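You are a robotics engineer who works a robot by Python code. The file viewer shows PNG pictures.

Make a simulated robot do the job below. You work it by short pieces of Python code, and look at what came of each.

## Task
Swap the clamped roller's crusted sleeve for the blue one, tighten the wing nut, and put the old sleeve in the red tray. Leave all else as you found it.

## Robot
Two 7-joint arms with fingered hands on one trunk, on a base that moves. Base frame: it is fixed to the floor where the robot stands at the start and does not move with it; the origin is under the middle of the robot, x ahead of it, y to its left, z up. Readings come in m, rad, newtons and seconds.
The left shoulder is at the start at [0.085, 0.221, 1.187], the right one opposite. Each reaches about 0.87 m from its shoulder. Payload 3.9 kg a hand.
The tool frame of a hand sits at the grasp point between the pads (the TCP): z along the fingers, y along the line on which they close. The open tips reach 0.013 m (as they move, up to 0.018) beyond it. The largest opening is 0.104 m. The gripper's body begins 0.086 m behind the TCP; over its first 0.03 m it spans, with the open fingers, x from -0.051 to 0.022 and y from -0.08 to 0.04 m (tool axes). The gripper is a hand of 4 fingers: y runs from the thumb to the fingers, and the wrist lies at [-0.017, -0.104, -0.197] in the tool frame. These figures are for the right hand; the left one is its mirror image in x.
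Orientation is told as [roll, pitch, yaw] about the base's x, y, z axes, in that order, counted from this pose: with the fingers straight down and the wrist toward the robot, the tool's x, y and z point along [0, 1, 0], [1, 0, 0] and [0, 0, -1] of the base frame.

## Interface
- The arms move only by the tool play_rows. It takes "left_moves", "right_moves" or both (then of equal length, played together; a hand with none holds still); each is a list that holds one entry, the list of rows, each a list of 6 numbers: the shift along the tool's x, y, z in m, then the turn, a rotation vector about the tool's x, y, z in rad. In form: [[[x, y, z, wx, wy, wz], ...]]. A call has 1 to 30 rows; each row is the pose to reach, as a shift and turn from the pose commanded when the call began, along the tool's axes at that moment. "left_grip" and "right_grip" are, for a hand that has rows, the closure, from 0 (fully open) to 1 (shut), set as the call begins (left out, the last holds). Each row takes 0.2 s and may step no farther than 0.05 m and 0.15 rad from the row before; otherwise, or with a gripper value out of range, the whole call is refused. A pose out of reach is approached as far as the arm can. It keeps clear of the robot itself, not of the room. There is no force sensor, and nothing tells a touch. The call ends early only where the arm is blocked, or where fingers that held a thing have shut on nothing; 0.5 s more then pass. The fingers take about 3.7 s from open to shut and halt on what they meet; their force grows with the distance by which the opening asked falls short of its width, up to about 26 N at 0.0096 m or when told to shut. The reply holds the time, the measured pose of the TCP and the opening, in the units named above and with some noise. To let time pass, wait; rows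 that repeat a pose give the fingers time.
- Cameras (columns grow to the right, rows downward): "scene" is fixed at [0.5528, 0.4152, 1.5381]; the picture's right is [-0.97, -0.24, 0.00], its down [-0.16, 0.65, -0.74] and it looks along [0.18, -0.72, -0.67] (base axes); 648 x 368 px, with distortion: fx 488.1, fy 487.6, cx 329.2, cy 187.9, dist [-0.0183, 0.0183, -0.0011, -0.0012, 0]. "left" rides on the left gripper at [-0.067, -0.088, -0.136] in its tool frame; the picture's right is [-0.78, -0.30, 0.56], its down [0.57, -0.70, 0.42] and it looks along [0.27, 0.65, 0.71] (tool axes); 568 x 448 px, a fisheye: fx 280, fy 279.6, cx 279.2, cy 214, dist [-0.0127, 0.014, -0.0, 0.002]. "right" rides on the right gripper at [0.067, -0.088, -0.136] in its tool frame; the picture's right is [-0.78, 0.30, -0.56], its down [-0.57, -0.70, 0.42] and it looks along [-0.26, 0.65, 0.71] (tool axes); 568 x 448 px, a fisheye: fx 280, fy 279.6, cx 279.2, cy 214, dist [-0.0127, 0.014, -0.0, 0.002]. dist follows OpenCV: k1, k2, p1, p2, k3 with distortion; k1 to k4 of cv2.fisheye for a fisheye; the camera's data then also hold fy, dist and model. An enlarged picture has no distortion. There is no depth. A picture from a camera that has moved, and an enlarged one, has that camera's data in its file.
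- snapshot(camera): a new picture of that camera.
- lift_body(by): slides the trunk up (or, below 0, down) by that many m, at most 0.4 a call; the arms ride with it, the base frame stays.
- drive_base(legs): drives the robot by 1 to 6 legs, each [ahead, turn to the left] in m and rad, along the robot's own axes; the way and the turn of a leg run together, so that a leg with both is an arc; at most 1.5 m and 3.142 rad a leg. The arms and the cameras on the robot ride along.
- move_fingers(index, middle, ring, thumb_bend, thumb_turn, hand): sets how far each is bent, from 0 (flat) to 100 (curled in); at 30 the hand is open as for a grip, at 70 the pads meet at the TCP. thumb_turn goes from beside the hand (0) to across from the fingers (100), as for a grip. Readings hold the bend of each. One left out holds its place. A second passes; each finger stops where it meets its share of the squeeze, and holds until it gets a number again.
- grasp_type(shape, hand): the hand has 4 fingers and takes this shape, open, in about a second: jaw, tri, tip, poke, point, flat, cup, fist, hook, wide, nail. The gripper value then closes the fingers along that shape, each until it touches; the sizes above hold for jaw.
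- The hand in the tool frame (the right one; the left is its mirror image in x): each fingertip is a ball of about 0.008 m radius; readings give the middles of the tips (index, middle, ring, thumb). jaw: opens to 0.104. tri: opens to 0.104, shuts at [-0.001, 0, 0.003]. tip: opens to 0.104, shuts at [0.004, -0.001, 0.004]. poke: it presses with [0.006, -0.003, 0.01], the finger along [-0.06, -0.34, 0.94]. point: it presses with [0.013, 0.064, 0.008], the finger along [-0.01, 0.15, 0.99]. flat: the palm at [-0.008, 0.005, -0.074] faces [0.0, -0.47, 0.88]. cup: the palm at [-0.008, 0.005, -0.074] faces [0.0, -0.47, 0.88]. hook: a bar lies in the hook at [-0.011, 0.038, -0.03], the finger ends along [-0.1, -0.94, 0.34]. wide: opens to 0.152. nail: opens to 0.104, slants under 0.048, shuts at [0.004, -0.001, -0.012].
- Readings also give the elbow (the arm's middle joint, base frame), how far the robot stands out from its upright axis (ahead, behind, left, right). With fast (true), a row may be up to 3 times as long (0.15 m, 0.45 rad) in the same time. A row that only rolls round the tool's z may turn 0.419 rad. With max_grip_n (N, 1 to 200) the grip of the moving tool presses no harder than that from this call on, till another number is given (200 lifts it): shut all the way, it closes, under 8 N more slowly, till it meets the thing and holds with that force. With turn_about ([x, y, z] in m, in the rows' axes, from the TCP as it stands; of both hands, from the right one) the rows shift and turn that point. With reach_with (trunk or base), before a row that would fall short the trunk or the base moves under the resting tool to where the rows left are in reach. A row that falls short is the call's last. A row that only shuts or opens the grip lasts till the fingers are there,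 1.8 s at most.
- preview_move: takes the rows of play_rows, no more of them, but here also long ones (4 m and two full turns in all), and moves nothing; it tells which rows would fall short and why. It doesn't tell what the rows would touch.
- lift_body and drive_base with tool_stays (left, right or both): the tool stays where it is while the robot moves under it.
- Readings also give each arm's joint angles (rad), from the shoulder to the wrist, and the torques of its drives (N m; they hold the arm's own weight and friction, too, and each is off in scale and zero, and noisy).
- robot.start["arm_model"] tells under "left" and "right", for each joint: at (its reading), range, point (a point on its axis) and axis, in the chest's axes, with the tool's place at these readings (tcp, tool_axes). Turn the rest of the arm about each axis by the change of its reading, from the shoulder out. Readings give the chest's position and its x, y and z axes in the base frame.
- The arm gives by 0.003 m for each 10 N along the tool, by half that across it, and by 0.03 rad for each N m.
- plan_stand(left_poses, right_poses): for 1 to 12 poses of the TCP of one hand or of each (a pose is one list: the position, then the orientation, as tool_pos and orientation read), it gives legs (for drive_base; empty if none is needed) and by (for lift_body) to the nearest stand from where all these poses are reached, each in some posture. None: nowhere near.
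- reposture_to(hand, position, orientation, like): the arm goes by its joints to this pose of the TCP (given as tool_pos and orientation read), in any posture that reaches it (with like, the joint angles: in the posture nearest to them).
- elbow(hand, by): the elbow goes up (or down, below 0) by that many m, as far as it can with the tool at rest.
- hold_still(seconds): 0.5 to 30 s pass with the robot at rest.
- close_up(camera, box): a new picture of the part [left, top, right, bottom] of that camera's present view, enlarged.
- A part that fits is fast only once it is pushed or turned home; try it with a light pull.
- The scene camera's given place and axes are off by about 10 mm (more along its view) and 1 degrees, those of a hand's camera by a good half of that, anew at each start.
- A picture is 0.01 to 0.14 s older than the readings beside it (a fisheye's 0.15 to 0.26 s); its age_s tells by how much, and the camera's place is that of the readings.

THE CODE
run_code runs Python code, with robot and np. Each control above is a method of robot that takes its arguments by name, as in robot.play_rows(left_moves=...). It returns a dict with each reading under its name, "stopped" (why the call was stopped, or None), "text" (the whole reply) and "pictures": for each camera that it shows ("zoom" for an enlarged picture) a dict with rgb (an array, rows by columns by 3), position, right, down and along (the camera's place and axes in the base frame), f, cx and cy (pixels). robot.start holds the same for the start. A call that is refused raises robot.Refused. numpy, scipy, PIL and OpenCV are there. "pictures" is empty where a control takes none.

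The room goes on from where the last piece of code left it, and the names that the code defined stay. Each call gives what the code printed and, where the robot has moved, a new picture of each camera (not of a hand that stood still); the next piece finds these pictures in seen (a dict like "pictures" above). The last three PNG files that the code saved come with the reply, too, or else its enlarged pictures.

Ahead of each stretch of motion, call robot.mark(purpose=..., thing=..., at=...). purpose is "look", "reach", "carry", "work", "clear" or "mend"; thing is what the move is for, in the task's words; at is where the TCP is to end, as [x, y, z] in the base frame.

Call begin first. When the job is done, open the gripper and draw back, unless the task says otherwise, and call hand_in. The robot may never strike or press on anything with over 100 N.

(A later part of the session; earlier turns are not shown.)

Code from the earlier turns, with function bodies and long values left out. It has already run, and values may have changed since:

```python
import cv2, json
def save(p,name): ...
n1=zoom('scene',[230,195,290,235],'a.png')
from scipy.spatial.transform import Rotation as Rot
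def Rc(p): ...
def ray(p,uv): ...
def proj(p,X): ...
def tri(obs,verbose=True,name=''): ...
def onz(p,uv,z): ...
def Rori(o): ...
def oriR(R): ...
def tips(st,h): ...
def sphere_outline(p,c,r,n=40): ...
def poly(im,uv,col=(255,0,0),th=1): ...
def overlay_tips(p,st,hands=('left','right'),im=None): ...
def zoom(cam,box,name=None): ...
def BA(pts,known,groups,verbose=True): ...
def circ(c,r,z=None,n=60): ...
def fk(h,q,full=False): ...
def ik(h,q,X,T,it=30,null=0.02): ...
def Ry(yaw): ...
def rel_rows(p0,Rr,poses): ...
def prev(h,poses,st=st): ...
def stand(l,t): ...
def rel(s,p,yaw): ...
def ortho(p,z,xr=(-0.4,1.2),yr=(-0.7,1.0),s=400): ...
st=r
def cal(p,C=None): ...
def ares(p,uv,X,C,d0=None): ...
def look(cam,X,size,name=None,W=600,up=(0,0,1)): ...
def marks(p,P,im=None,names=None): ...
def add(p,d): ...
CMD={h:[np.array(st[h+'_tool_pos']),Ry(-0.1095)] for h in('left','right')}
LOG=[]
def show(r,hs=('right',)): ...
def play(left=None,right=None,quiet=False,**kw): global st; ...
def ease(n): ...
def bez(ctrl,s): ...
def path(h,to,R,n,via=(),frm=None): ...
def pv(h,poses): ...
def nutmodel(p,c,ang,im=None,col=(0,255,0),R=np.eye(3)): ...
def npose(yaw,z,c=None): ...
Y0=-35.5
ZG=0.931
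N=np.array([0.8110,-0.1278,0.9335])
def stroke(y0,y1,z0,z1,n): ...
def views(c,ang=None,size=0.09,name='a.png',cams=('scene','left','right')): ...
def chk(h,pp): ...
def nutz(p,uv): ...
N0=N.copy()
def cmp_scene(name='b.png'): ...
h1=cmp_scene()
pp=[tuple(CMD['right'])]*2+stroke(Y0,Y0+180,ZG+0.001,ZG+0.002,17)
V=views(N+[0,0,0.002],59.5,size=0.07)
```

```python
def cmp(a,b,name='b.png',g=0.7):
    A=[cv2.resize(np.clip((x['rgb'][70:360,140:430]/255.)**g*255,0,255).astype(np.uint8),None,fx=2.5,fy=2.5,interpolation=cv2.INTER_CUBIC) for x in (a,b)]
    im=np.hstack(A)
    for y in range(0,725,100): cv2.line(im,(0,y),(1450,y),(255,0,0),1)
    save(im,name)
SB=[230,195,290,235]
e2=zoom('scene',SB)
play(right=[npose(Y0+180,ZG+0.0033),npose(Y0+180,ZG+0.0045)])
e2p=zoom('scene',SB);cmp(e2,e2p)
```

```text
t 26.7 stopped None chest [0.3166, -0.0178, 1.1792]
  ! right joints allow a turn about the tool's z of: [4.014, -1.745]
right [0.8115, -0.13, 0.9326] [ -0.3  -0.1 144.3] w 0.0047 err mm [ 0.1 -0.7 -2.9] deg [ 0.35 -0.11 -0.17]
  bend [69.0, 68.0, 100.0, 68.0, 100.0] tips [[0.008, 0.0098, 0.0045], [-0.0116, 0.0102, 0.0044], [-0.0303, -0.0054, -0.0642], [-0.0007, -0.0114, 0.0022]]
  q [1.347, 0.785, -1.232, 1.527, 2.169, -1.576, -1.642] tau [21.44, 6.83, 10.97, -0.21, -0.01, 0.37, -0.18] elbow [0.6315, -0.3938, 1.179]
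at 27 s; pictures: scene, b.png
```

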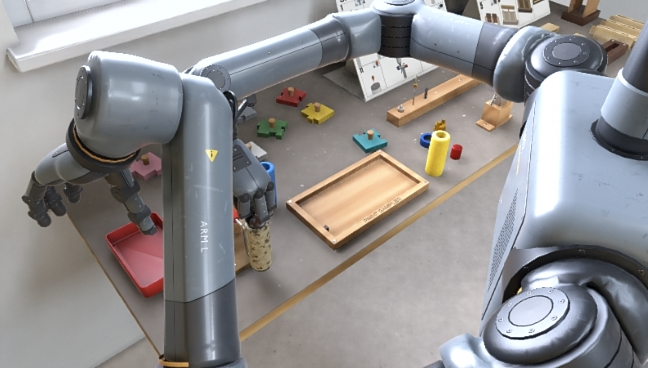

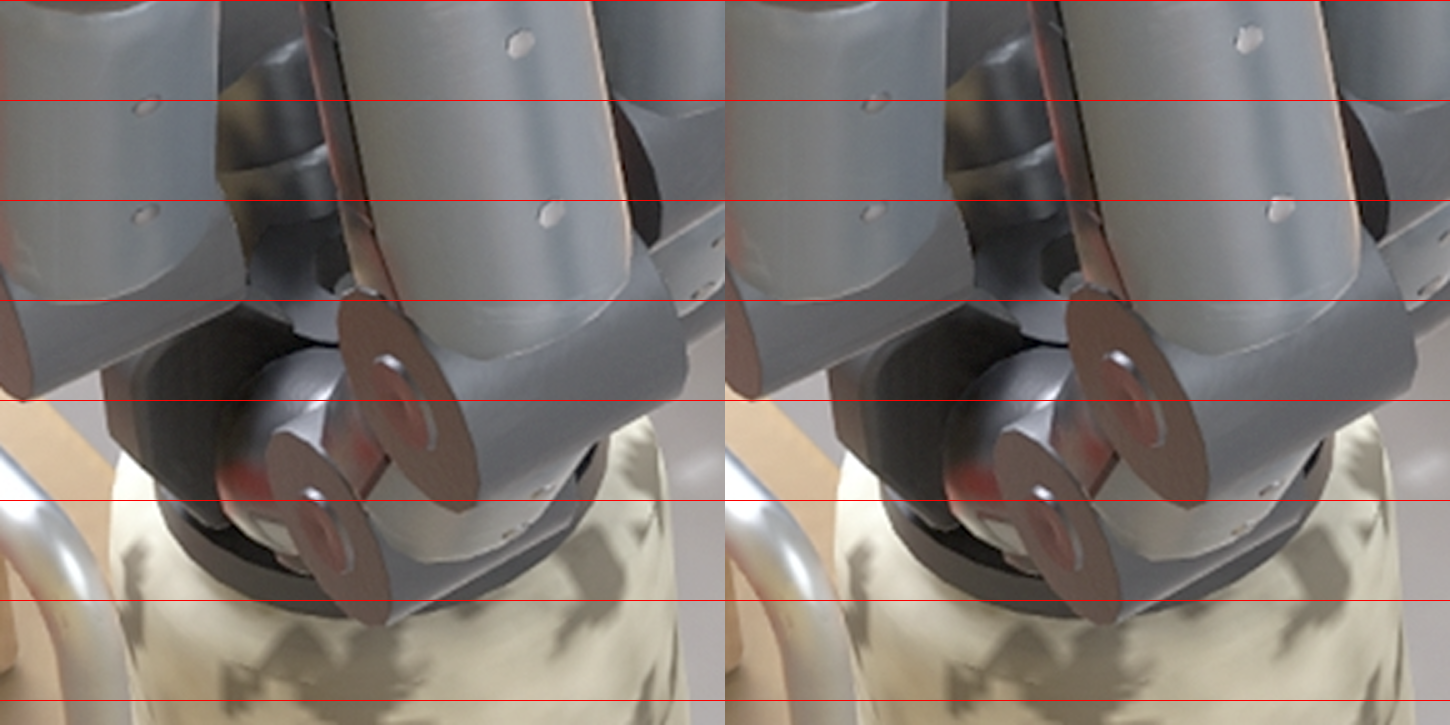

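```python
def unscrew(k):
    z=ZG+0.0004+0.0005*k
    pp=[tuple(CMD['right'])]+stroke(Y0+180,Y0,CMD['right'][0][2],z,13)
    r=play(right=pp,right_grip=0.45,quiet=True)
    if r['stopped']: return
    h=zoom('scene',SB)
    s=stroke(Y0,Y0+180,z,z+0.0005,16)
    for i,dz in zip((-3,-2,-1),(0.0008,0.0018,0.0028)): s[i]=(s[i][0]+[0,0,dz],s[i][1])
    r=play(right=[tuple(CMD['right'])]+s,right_grip=1.0)
    e=zoom('scene',SB);cmp(h1,h,'a.png');cmp(e2,e,'b.png');return h,e
h2,e3=unscrew(2)
```

```text
t 37.3 stopped None chest [0.3166, -0.0184, 1.1749]
  ! right joints allow a turn about the tool's z of: [4.014, -1.745]
right [0.8114, -0.1302, 0.9337] [ -0.4  -0.2 144.6] w 0.0069 err mm [ 0.  -0.9 -2. ] deg [ 0.43 -0.09  0.06]
  bend [69.0, 68.0, 100.0, 66.0, 100.0] tips [[0.0084, 0.009, 0.0042], [-0.0106, 0.0107, 0.0034], [-0.0298, -0.0057, -0.0653], [0.0, -0.011, 0.0018]]
  q [1.391, 0.798, -1.281, 1.531, 2.213, -1.555, -1.655] tau [21.72, 5.33, 11.57, 0.45, 0.48, 0.79, -0.28] elbow [0.6307, -0.3937, 1.1881]
at 37 s; pictures: scene, a.png, b.png
```

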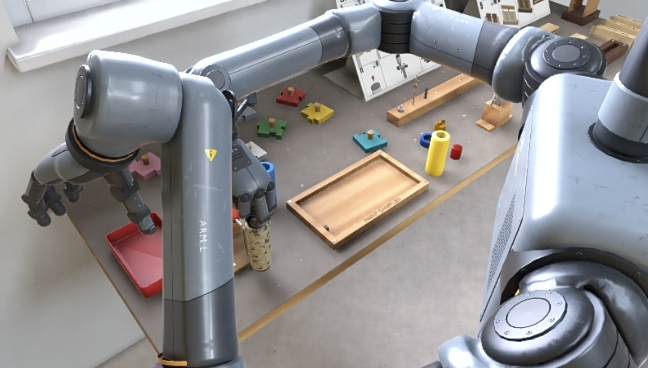

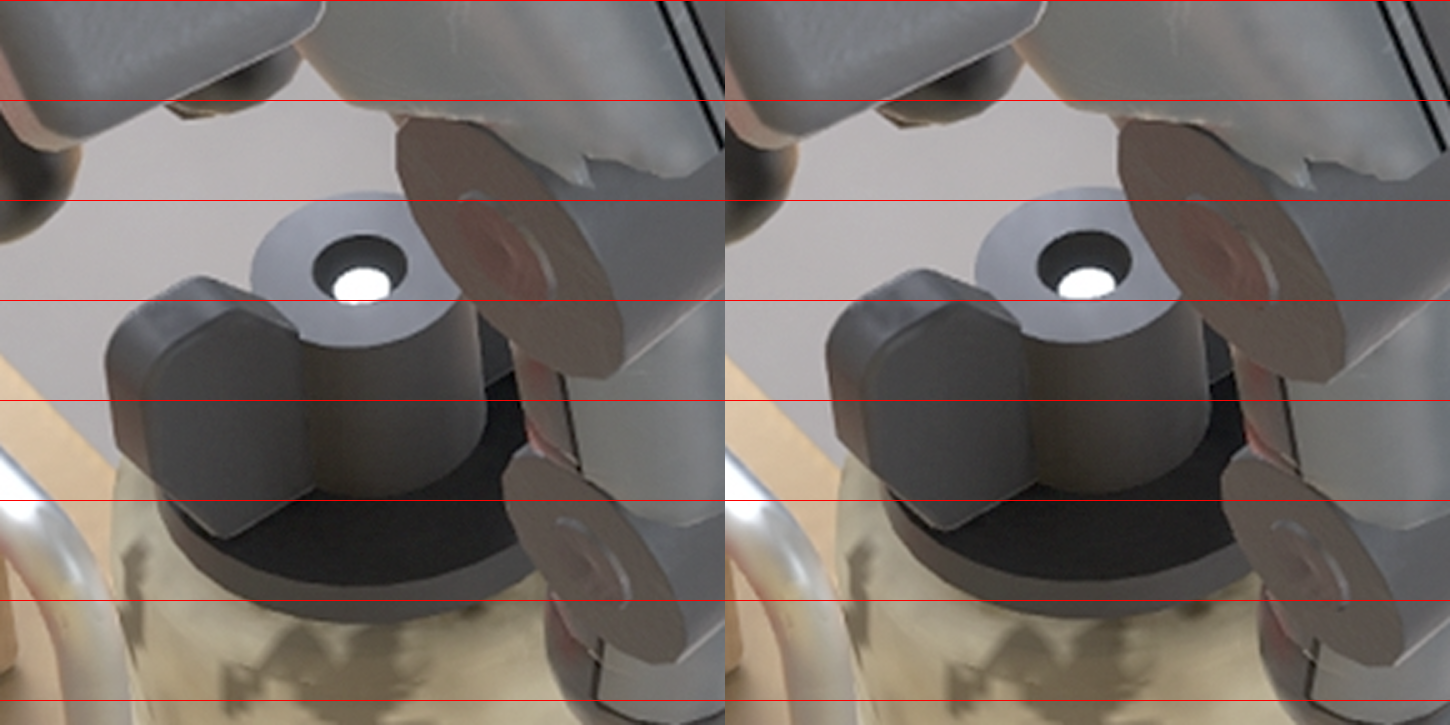

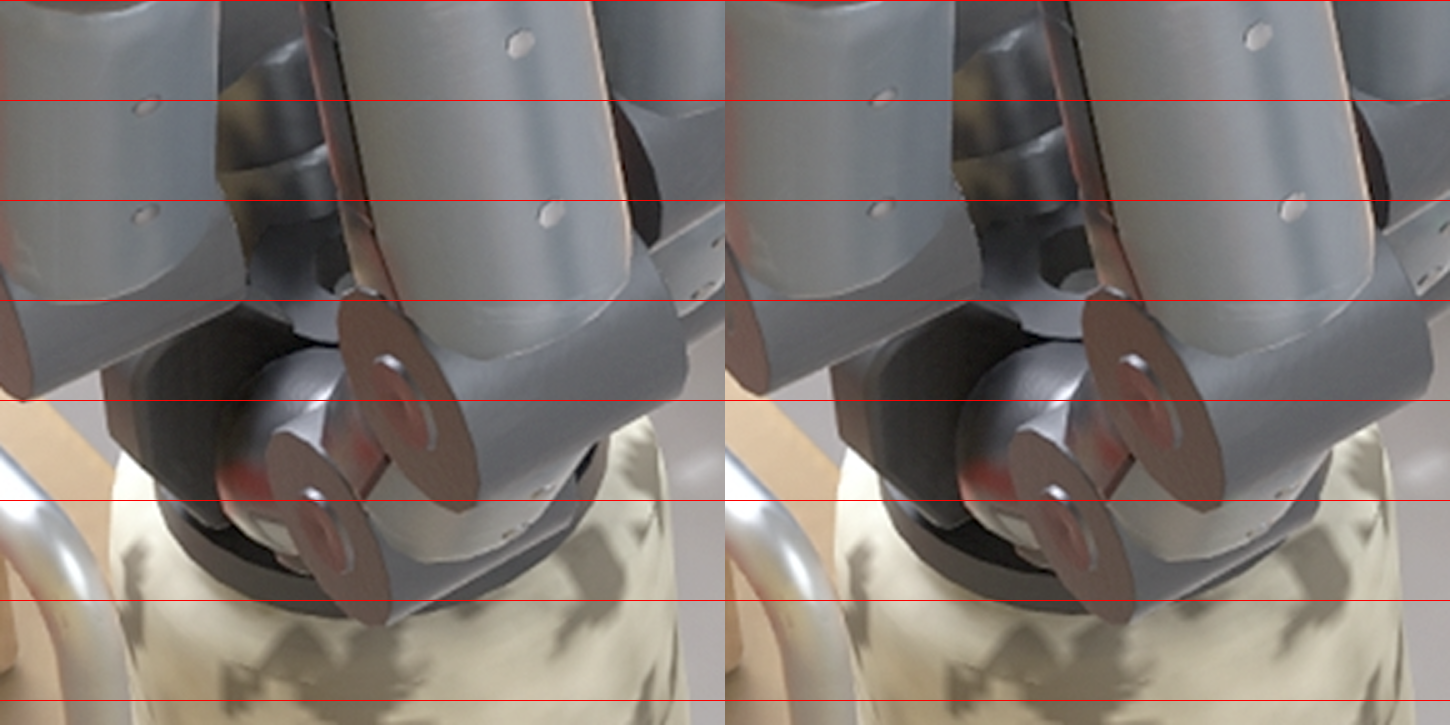

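```python
h3,e4=unscrew(3)
```

```text
t 47.9 stopped None chest [0.3158, -0.0182, 1.1751]
  ! right joints allow a turn about the tool's z of: [4.014, -1.745]
right [0.8109, -0.1291, 0.9341] [ -0.1  -0.3 144.2] w 0.0051 err mm [-0.5  0.2 -2.1] deg [ 0.21  0.2  -0.29]
  bend [69.0, 69.0, 100.0, 66.0, 100.0] tips [[0.0082, 0.0103, 0.0041], [-0.0101, 0.0094, 0.0045], [-0.0295, -0.0046, -0.0633], [0.0, -0.012, 0.002]]
  q [1.408, 0.798, -1.3, 1.524, 2.229, -1.548, -1.656] tau [20.62, 5.44, 10.39, -0.34, 0.19, 0.61, -0.35] elbow [0.633, -0.3909, 1.1926]
at 48 s; pictures: scene, a.png, b.png
```

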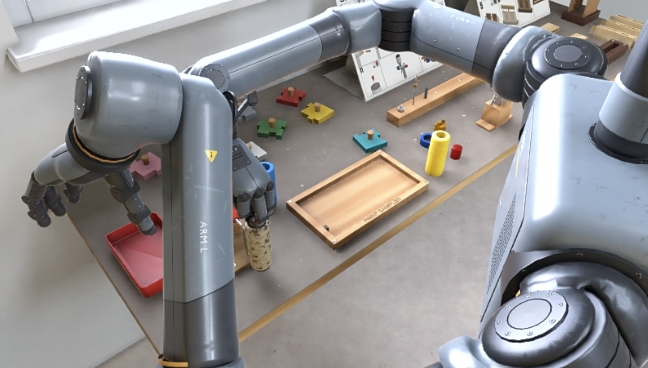

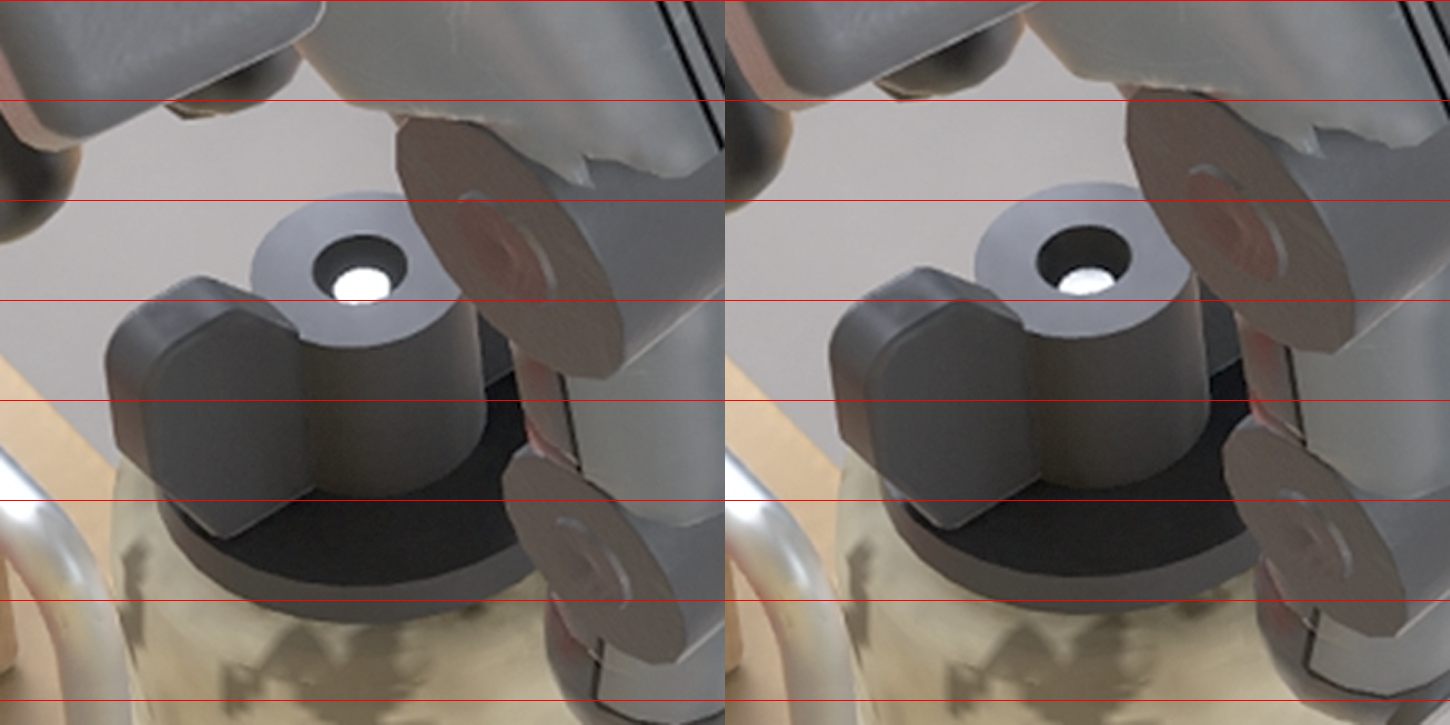

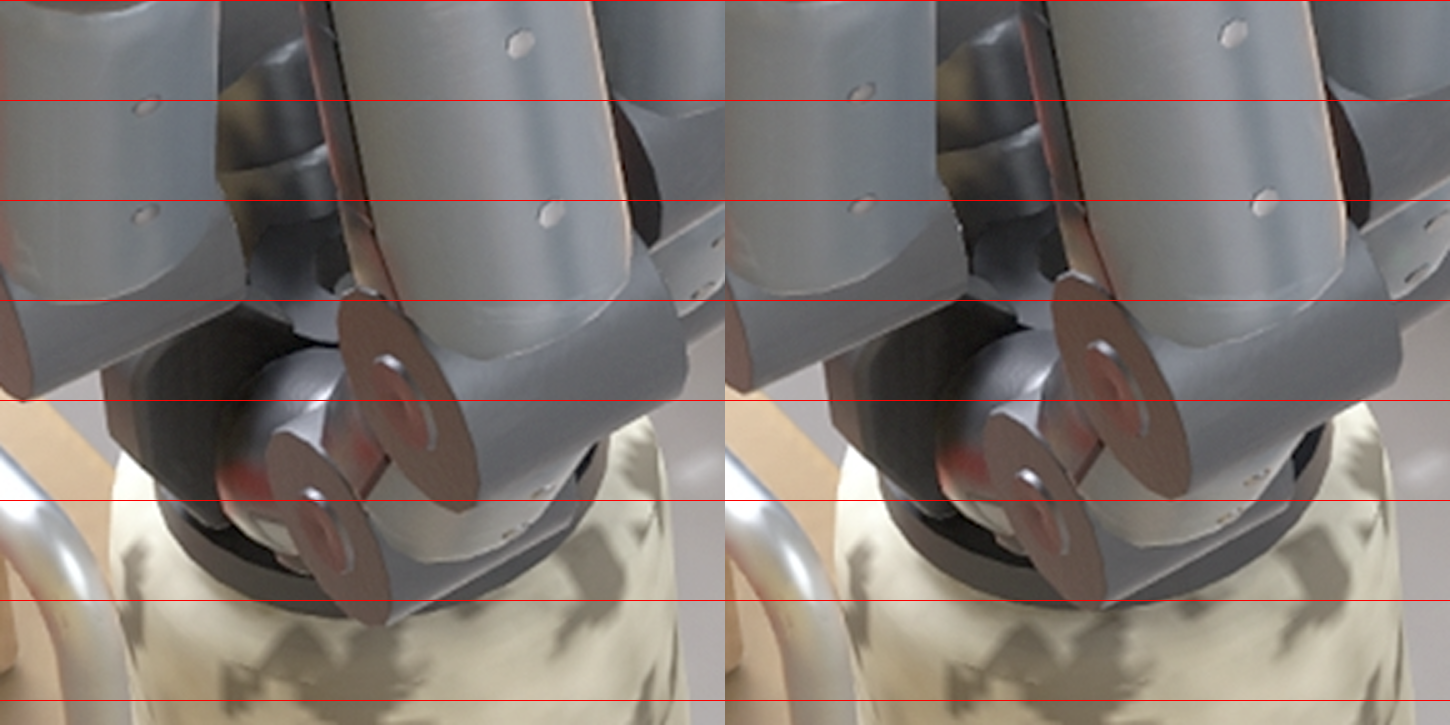

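```python
h4,e5=unscrew(4)
```

```text
t 58.8 stopped None chest [0.3173, -0.0175, 1.1761]
  ! right joints allow a turn about the tool's z of: [1.396, -1.745]
right [0.8108, -0.1305, 0.9346] [  0.2  -0.2 144.4] w 0.0034 err mm [-0.6 -1.2 -2.1] deg [-0.09  0.27 -0.06]
  bend [69.0, 68.0, 100.0, 67.0, 100.0] tips [[0.0074, 0.0079, 0.0042], [-0.0118, 0.0113, 0.003], [-0.0301, -0.0049, -0.0637], [0.0004, -0.0115, 0.0019]]
  q [1.421, 0.799, -1.319, 1.525, 2.236, -1.541, -1.662] tau [20.53, 4.65, 10.74, -0.11, 0.59, 0.43, -0.18] elbow [0.6325, -0.3906, 1.1979]
at 59 s; pictures: scene, a.png, b.png
```

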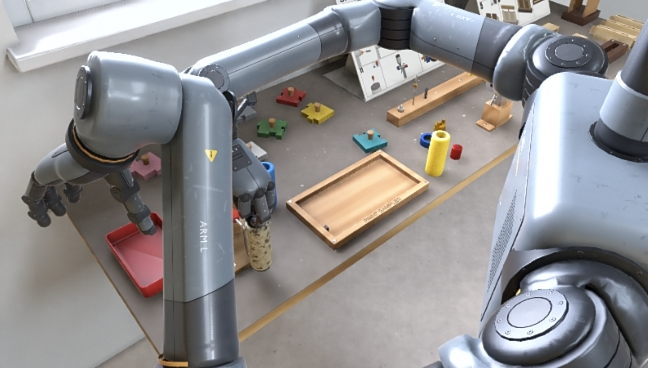

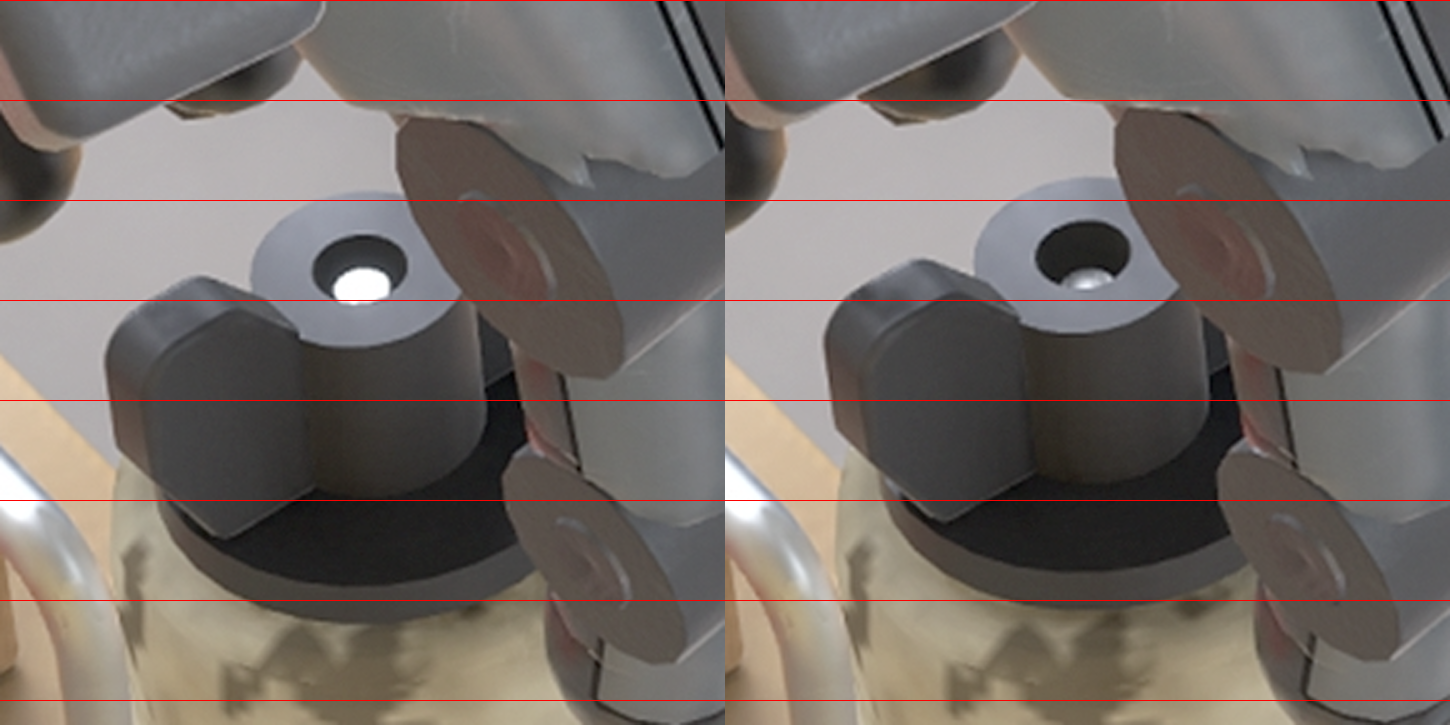

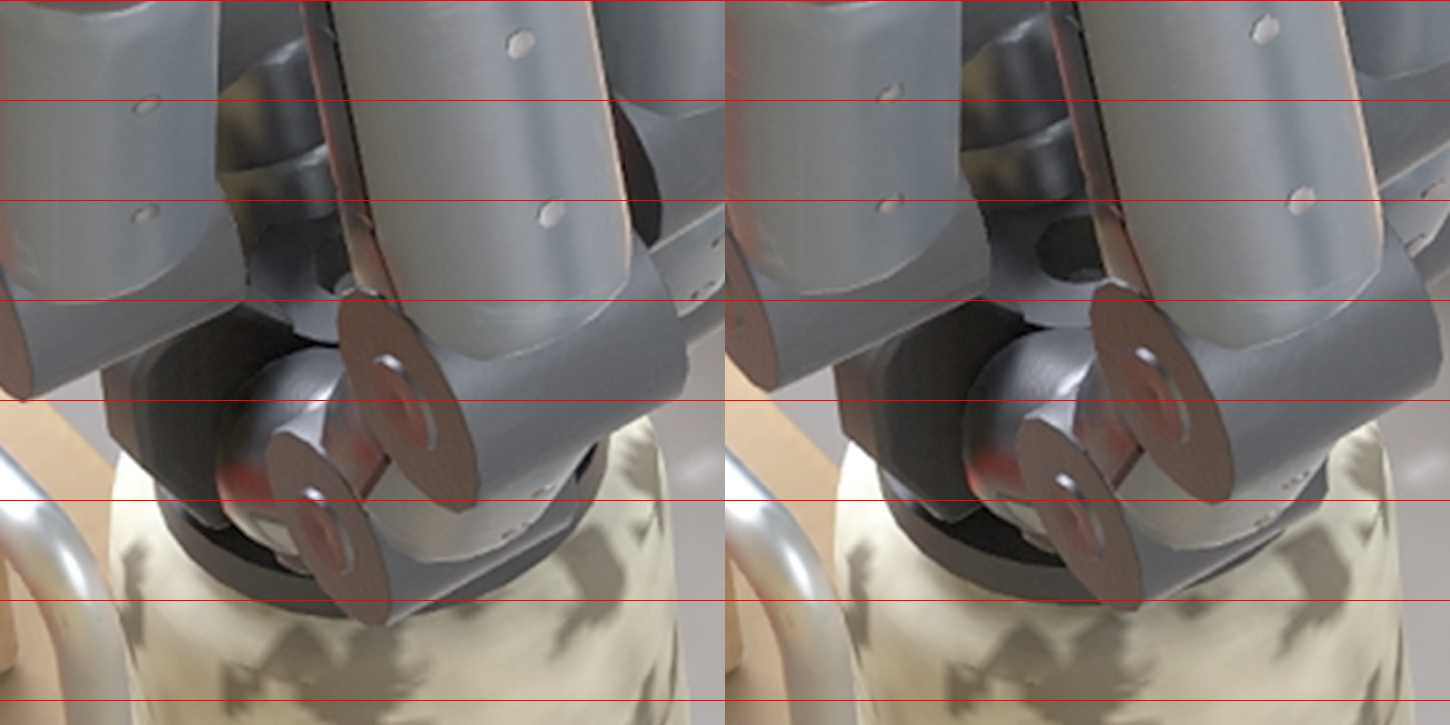

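```python
print(pv('right',stroke(Y0+180,Y0,0.936,0.934,13)))
print(st['text'])
print(CMD['left'])
for r,c in LOG: print(r['clock'],r['chest position'],r['left_tool_pos'],r['right_joint angles'],r['right_elbow'])
```

```text
every row is in reach
right fingertips at the last pose, as now bent (base frame): [[0.821, -0.125, 0.931], [0.813, -0.141, 0.932], [0.789, -0.147, 0.999], [0.801, -0.119, 0.933]]
clock: 58.8
left_tool_pos: [0.9155, 0.0741, 1.1057]
left_orientation: [-0.001, 0.003, -0.108]
left_gripper_width: 0.1034
left_shape: jaw
left_bend: [30.0, 30.0, 30.0, 30.0, 98.0]
left_fingertips: [[-0.0123, 0.0599, 0.0032], [0.0112, 0.0603, 0.0042], [0.0347, 0.0607, -0.0006], [0.0001, -0.0598, 0.0009]]
left_joint angles: [0.85, 0.663, -0.365, 2.04, 0.67, -1.913, 0.812]
left_joint torques: [17.02, 4.85, 8.62, 2.41, -0.85, 0.62, 0.15]
left_elbow: [0.6621, 0.3016, 1.0592]
right_tool_pos: [0.8108, -0.1305, 0.9346]
right_orientation: [0.004, -0.003, 2.521]
right_gripper_width: 0.0034
right_shape: tri
right_bend: [69.0, 68.0, 100.0, 67.0, 100.0]
right_fingertips: [[0.0074, 0.0079, 0.0042], [-0.0118, 0.0113, 0.003], [-0.0301, -0.0049, -0.0637], [0.0004, -0.0115, 0.0019]]
right_joint angles: [1.421, 0.799, -1.319, 1.525, 2.236, -1.541, -1.662]
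right_joint torques: [20.53, 4.65, 10.74, -0.11, 0.59, 0.43, -0.18]
right_elbow: [0.6325, -0.3906, 1.1979]
right joints allow a turn about the tool's z of: [1.396, -1.745]
trunk travel left (down, up): [-0.628, 0.312]
robot x, y, heading: [0.3168, -0.0185, -0.114]
stands out: [0.663, 0.238, 0.433, 0.405]
chest position: [0.3173, -0.0175, 1.1761]
chest axes: [[0.994, -0.1097, -0.0002], [0.1097, 0.994, 0.0006], [0.0001, -0.0006, 1.0]]
[array([0.9151, 0.0745, 1.106 ]), array([[ 0.1093,  0.994 ,  0.    ],
       [ 0.994 , -0.1093,  0.    ],
       [ 0.    ,  0.    , -1.    ]])]
6.9 [0.3163, -0.0175, 1.1798] [0.9157, 0.0748, 1.1057] [1.232, 0.862, -1.288, 2.234, 0.82, -1.833, 2.028] [0.612, -0.4191, 1.1568]
8.4 [0.3164, -0.0175, 1.1798] [0.9158, 0.0748, 1.1059] [1.18, 0.826, -1.356, 2.199, 0.731, -1.805, 2.073] [0.6084, -0.4142, 1.134]
10.1 [0.3161, -0.0173, 1.1798] [0.9155, 0.0751, 1.1061] [1.18, 0.826, -1.356, 2.199, 0.731, -1.805, 2.075] [0.6103, -0.4126, 1.1397]
12.2 [0.3151, -0.0173, 1.1789] [0.9152, 0.0747, 1.1064] [1.185, 1.201, -1.415, 2.316, 0.764, -0.948, 1.101] [0.5438, -0.4844, 1.1833]
15.3 [0.3166, -0.0183, 1.1822] [0.9152, 0.0738, 1.1073] [1.328, 0.777, -1.216, 1.524, 2.149, -1.585, -1.639] [0.6331, -0.3921, 1.1759]
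19.9 [0.3169, -0.0177, 1.1795] [0.9162, 0.0753, 1.1061] [1.206, 0.833, -1.377, 2.203, 0.752, -1.798, 2.094] [0.6118, -0.4134, 1.1463]
26.1 [0.3165, -0.0178, 1.1793] [0.9153, 0.0743, 1.1063] [1.346, 0.785, -1.232, 1.527, 2.169, -1.576, -1.644] [0.6315, -0.3938, 1.179]
26.7 [0.3166, -0.0178, 1.1792] [0.9154, 0.0743, 1.1062] [1.347, 0.785, -1.232, 1.527, 2.169, -1.576, -1.642] [0.6315, -0.3938, 1.179]
31.5 [0.3166, -0.0174, 1.1795] [0.9154, 0.0747, 1.1063] [1.251, 0.845, -1.414, 2.208, 0.778, -1.772, 2.121] [0.6142, -0.4153, 1.1563]
37.3 [0.3166, -0.0184, 1.1749] [0.9163, 0.0728, 1.1053] [1.391, 0.798, -1.281, 1.531, 2.213, -1.555, -1.655] [0.6307, -0.3937, 1.1881]
41.9 [0.3165, -0.0174, 1.1755] [0.9155, 0.0748, 1.1057] [1.321, 0.873, -1.459, 2.222, 0.831, -1.731, 2.15] [0.6188, -0.4144, 1.1733]
47.9 [0.3158, -0.0182, 1.1751] [0.9156, 0.0746, 1.1059] [1.408, 0.798, -1.3, 1.524, 2.229, -1.548, -1.656] [0.633, -0.3909, 1.1926]
52.7 [0.3157, -0.018, 1.1747] [0.9155, 0.0749, 1.106] [1.36, 0.876, -1.492, 2.224, 0.848, -1.712, 2.171] [0.6165, -0.4111, 1.1817]
58.8 [0.3173, -0.0175, 1.1761] [0.9155, 0.0741, 1.1057] [1.421, 0.799, -1.319, 1.525, 2.236, -1.541, -1.662] [0.6325, -0.3906, 1.1979]
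at 59 s; pictures: scene
```

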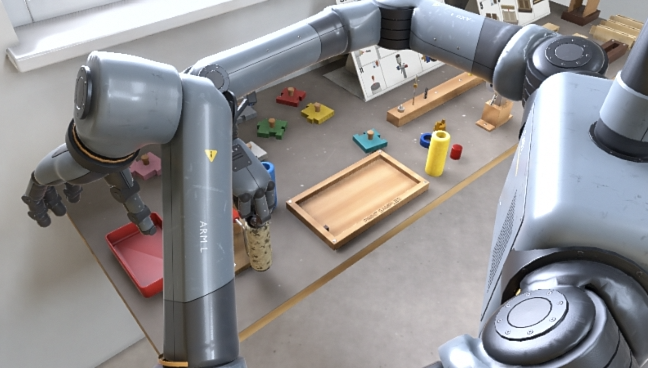

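```python
def unscrew(k):
    z=ZG+0.0004+0.0005*k
    pp=[tuple(CMD['right'])]+stroke(Y0+180,Y0,CMD['right'][0][2],z,13)
    assert chk('right',pp)
    r=play(right=pp,right_grip=0.45,quiet=True)
    assert not r['stopped'] and abs(np.degrees(r['right_orientation'][2])-Y0)<2, r['text']
    h=zoom('scene',SB)
    s=stroke(Y0,Y0+180,z,z+0.0005,16)
    for i,dz in zip((-3,-2,-1),(0.0008,0.0018,0.0028)): s[i]=(s[i][0]+[0,0,dz],s[i][1])
    assert chk('right',s)
    r=play(right=[tuple(CMD['right'])]+s,right_grip=1.0,max_grip_n=18)
    e=zoom('scene',SB);cmp(h1,h,'a.png');cmp(e2,e,'b.png');return h,e
h5,e6=unscrew(5)
```

```text
max step 0.0006 0.32 every row is in reach
max step 0.001 0.259 every row is in reach
t 69.3 stopped None chest [0.316, -0.0183, 1.1745]
  ! right joints allow a turn about the tool's z of: [1.396, -1.745]
right [0.8098, -0.1289, 0.9335] [ -0.1  -0.5 144.6] w 0.007 err mm [-1.6  0.4 -3.7] deg [0.39 0.35 0.06]
  bend [70.0, 70.0, 100.0, 65.0, 100.0] tips [[0.0082, 0.0088, 0.0039], [-0.0114, 0.0084, 0.0036], [-0.03, -0.0052, -0.0636], [0.0011, -0.013, 0.0024]]
  q [1.438, 0.801, -1.339, 1.522, 2.26, -1.532, -1.676] tau [21.47, 6.14, 11.43, -0.55, 0.05, 0.73, -0.28] elbow [0.6347, -0.3905, 1.1967]
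at 69 s; pictures: scene, right, a.png, b.png
```

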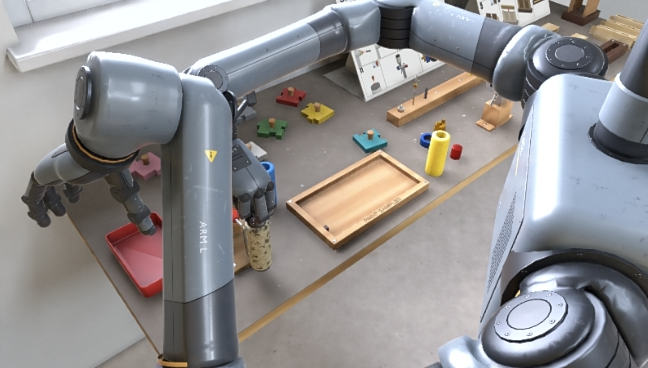

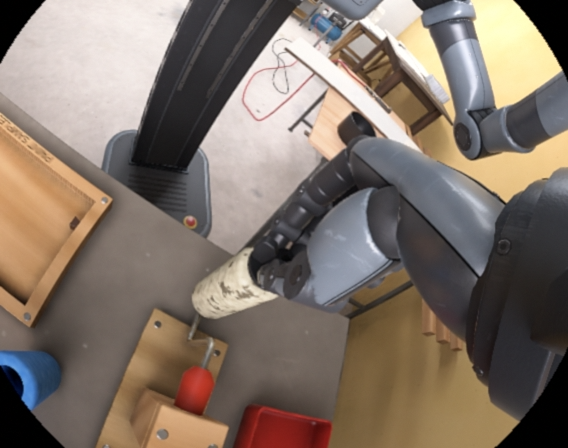

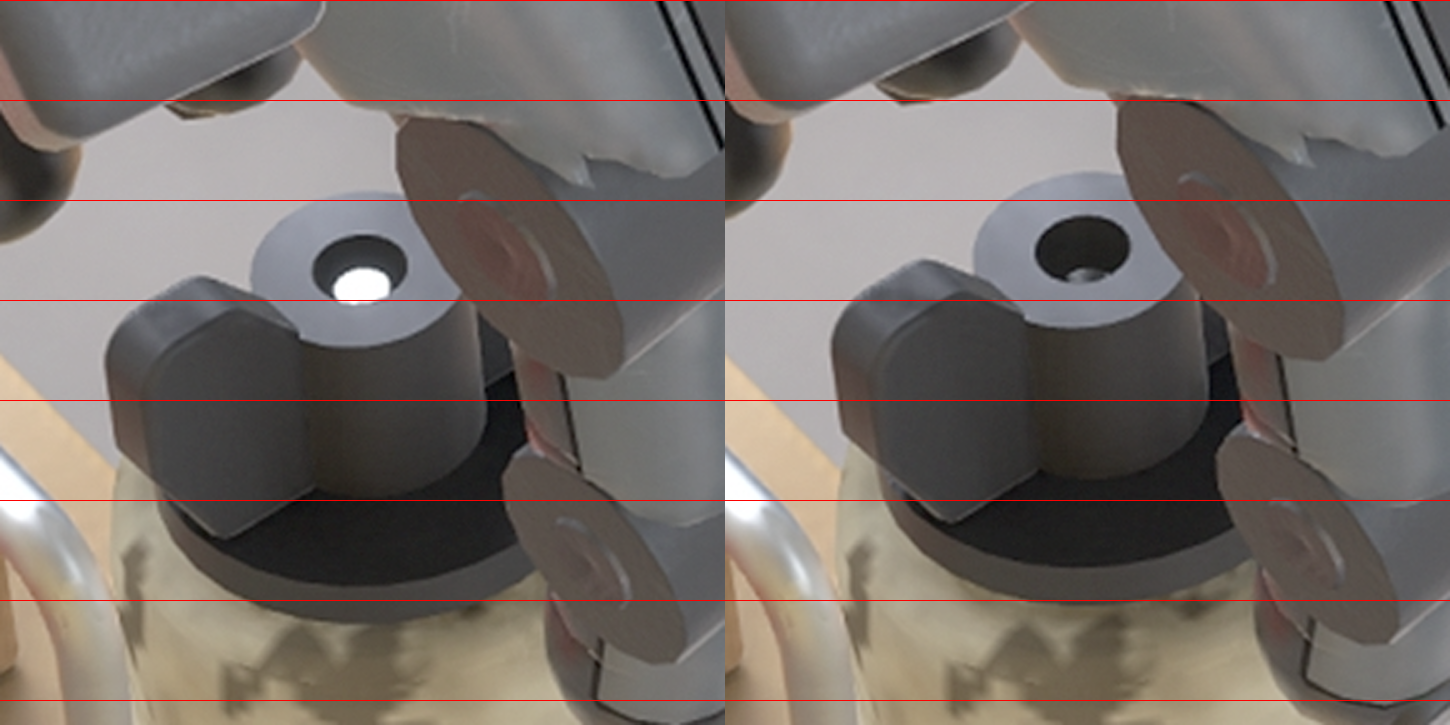

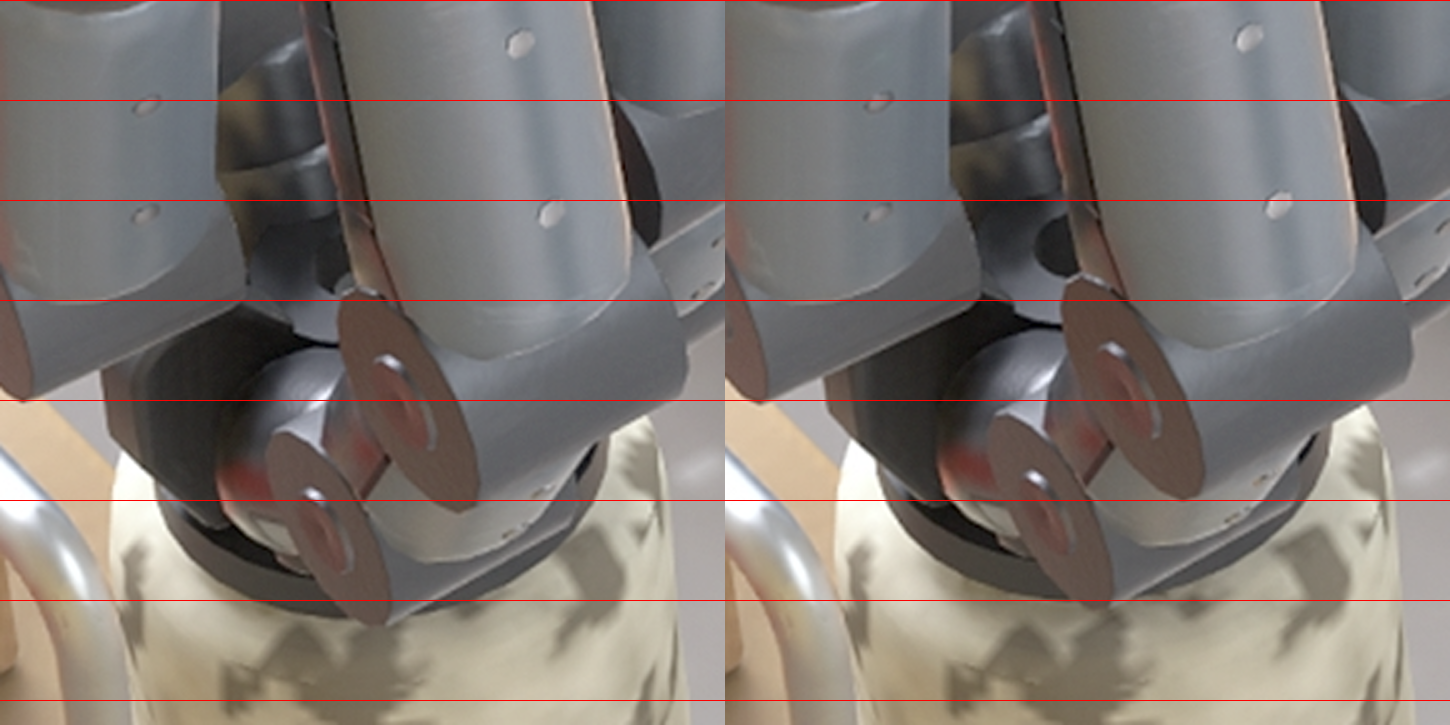

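```python
h6,e7=unscrew(6)
```

```text
max step 0.0006 0.32 every row is in reach
max step 0.001 0.259 every row is in reach
t 79.9 stopped None chest [0.3161, -0.0183, 1.1736]
  ! right joints allow a turn about the tool's z of: [1.396, -1.745]
right [0.8102, -0.1292, 0.9356] [  0.3  -0.5 144.8] w 0.0049 err mm [-1.2  0.1 -2.1] deg [0.03 0.54 0.29]
  bend [68.0, 69.0, 100.0, 66.0, 100.0] tips [[0.0078, 0.01, 0.0035], [-0.0111, 0.0091, 0.0041], [-0.0303, -0.0043, -0.0648], [0.0004, -0.0126, 0.0027]]
  q [1.473, 0.799, -1.377, 1.511, 2.288, -1.522, -1.688] tau [19.36, 5.72, 9.99, -0.5, 0.54, 0.66, -0.26] elbow [0.6351, -0.3851, 1.2051]
at 80 s; pictures: scene, a.png, b.png
```

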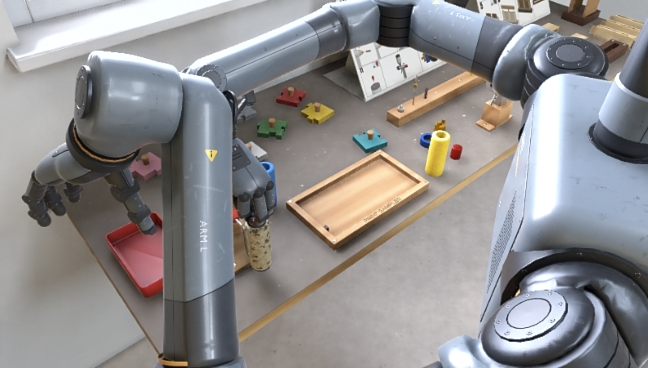

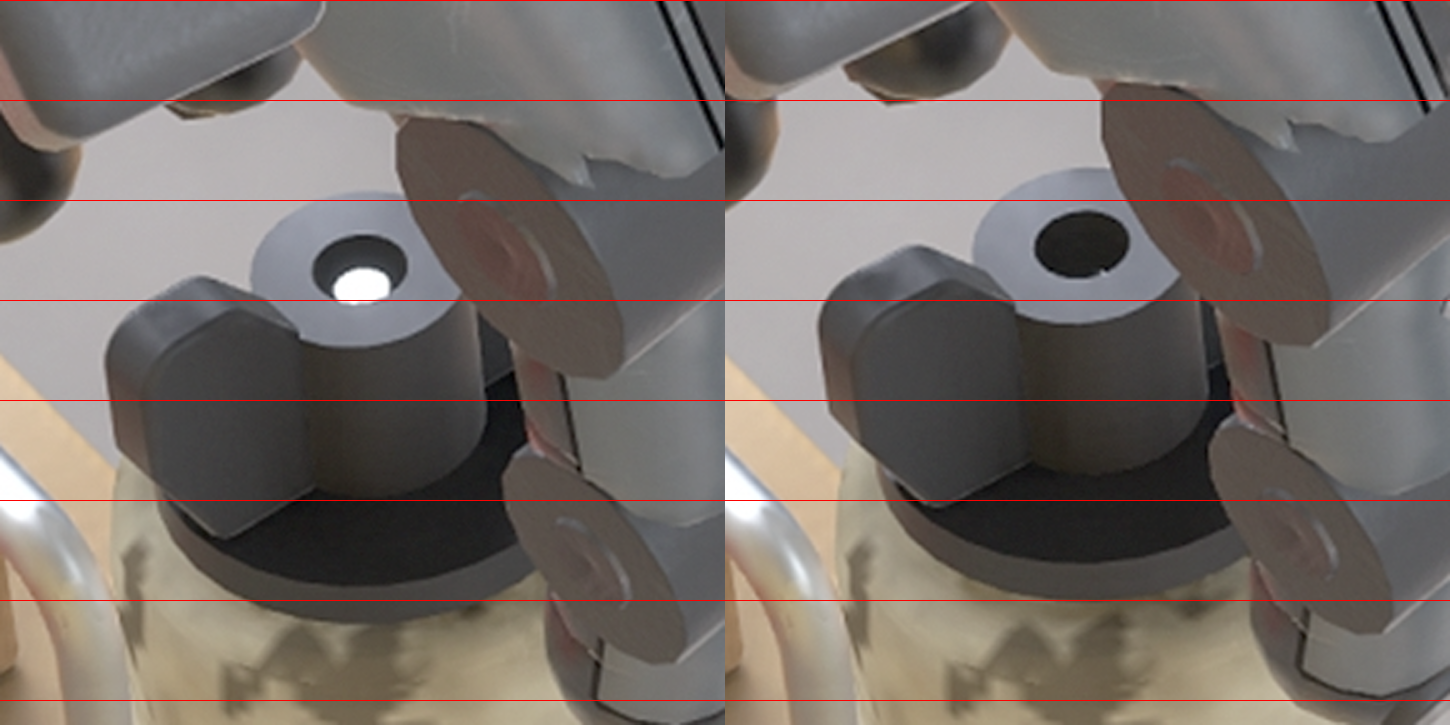

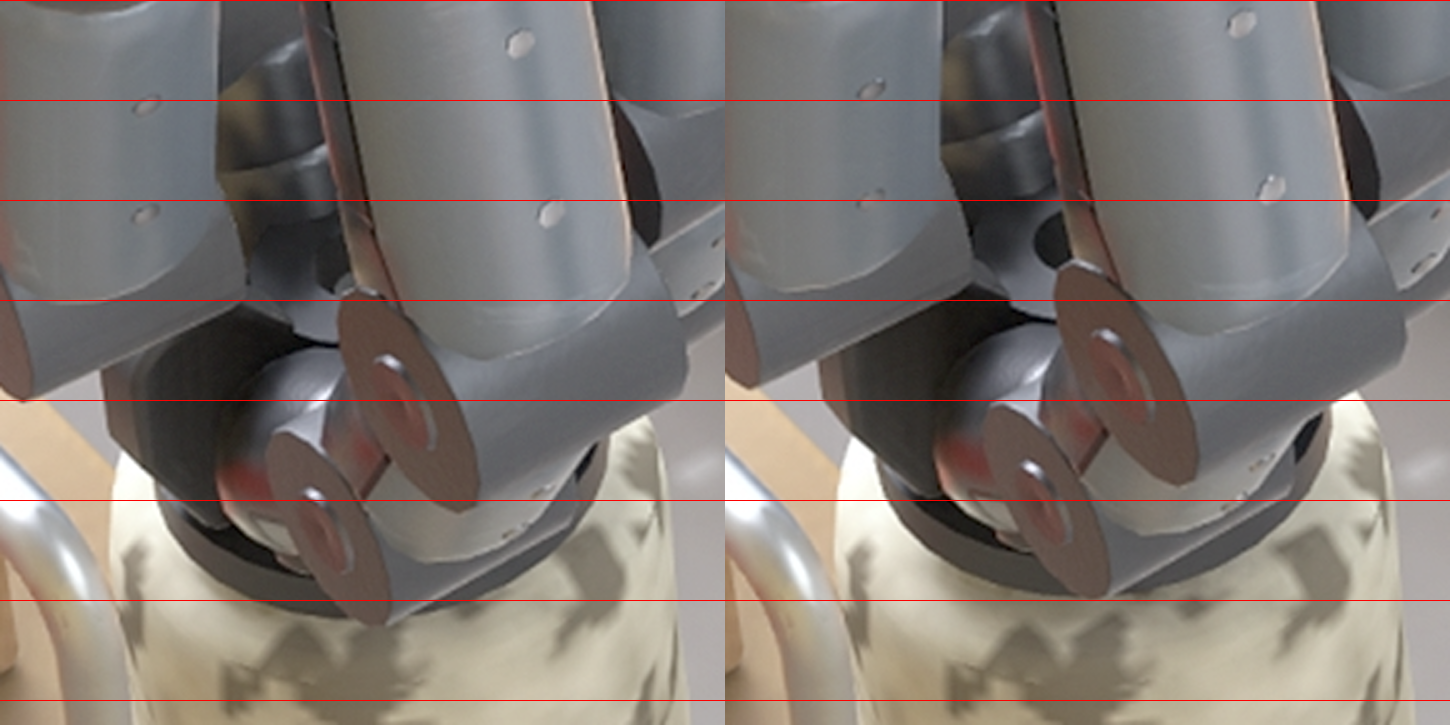

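```python
def unscrew(k,ref=None):
    z=ZG+0.0004+0.0005*k
    pp=[tuple(CMD['right'])]+stroke(Y0+180,Y0,CMD['right'][0][2],z,13)
    assert chk('right',pp)
    r=play(right=pp,right_grip=0.45,quiet=True)
    assert not r['stopped'] and abs(np.degrees(r['right_orientation'][2])-Y0)<2, r['text']
    h=zoom('scene',SB)
    s=stroke(Y0,Y0+180,z,z+0.0005,16)
    for i,dz in zip((-4,-3,-2,-1),(0.0008,0.0018,0.0028,0.0035)): s[i]=(s[i][0]+[0,0,dz],s[i][1])
    assert chk('right',s)
    r=play(right=[tuple(CMD['right'])]+s,right_grip=1.0,max_grip_n=18)
    e=zoom('scene',SB);cmp(ref[0],h,'a.png');cmp(ref[1],e,'b.png');return h,e
h7,e8=unscrew(7,(h6,e7))
```

```text
max step 0.0006 0.32 every row is in reach
max step 0.0011 0.259 every row is in reach
t 90.6 stopped None chest [0.3144, -0.0176, 1.1755]
  ! right joints allow a turn about the tool's z of: [1.396, -1.745]
right [0.8116, -0.1296, 0.9401] [  0.2  -0.2 144.7] w 0.0066 err mm [ 0.2 -0.3  1.2] deg [-0.09  0.27  0.23]
  bend [67.0, 68.0, 100.0, 66.0, 100.0] tips [[0.0068, 0.0093, 0.0045], [-0.0112, 0.012, 0.0023], [-0.0303, -0.0043, -0.0635], [-0.0003, -0.0121, 0.0022]]
  q [1.471, 0.803, -1.372, 1.513, 2.285, -1.527, -1.686] tau [18.35, 5.23, 9.63, -0.38, 0.11, 0.68, -0.27] elbow [0.6351, -0.3846, 1.209]
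at 91 s; pictures: scene, right, a.png, b.png
```

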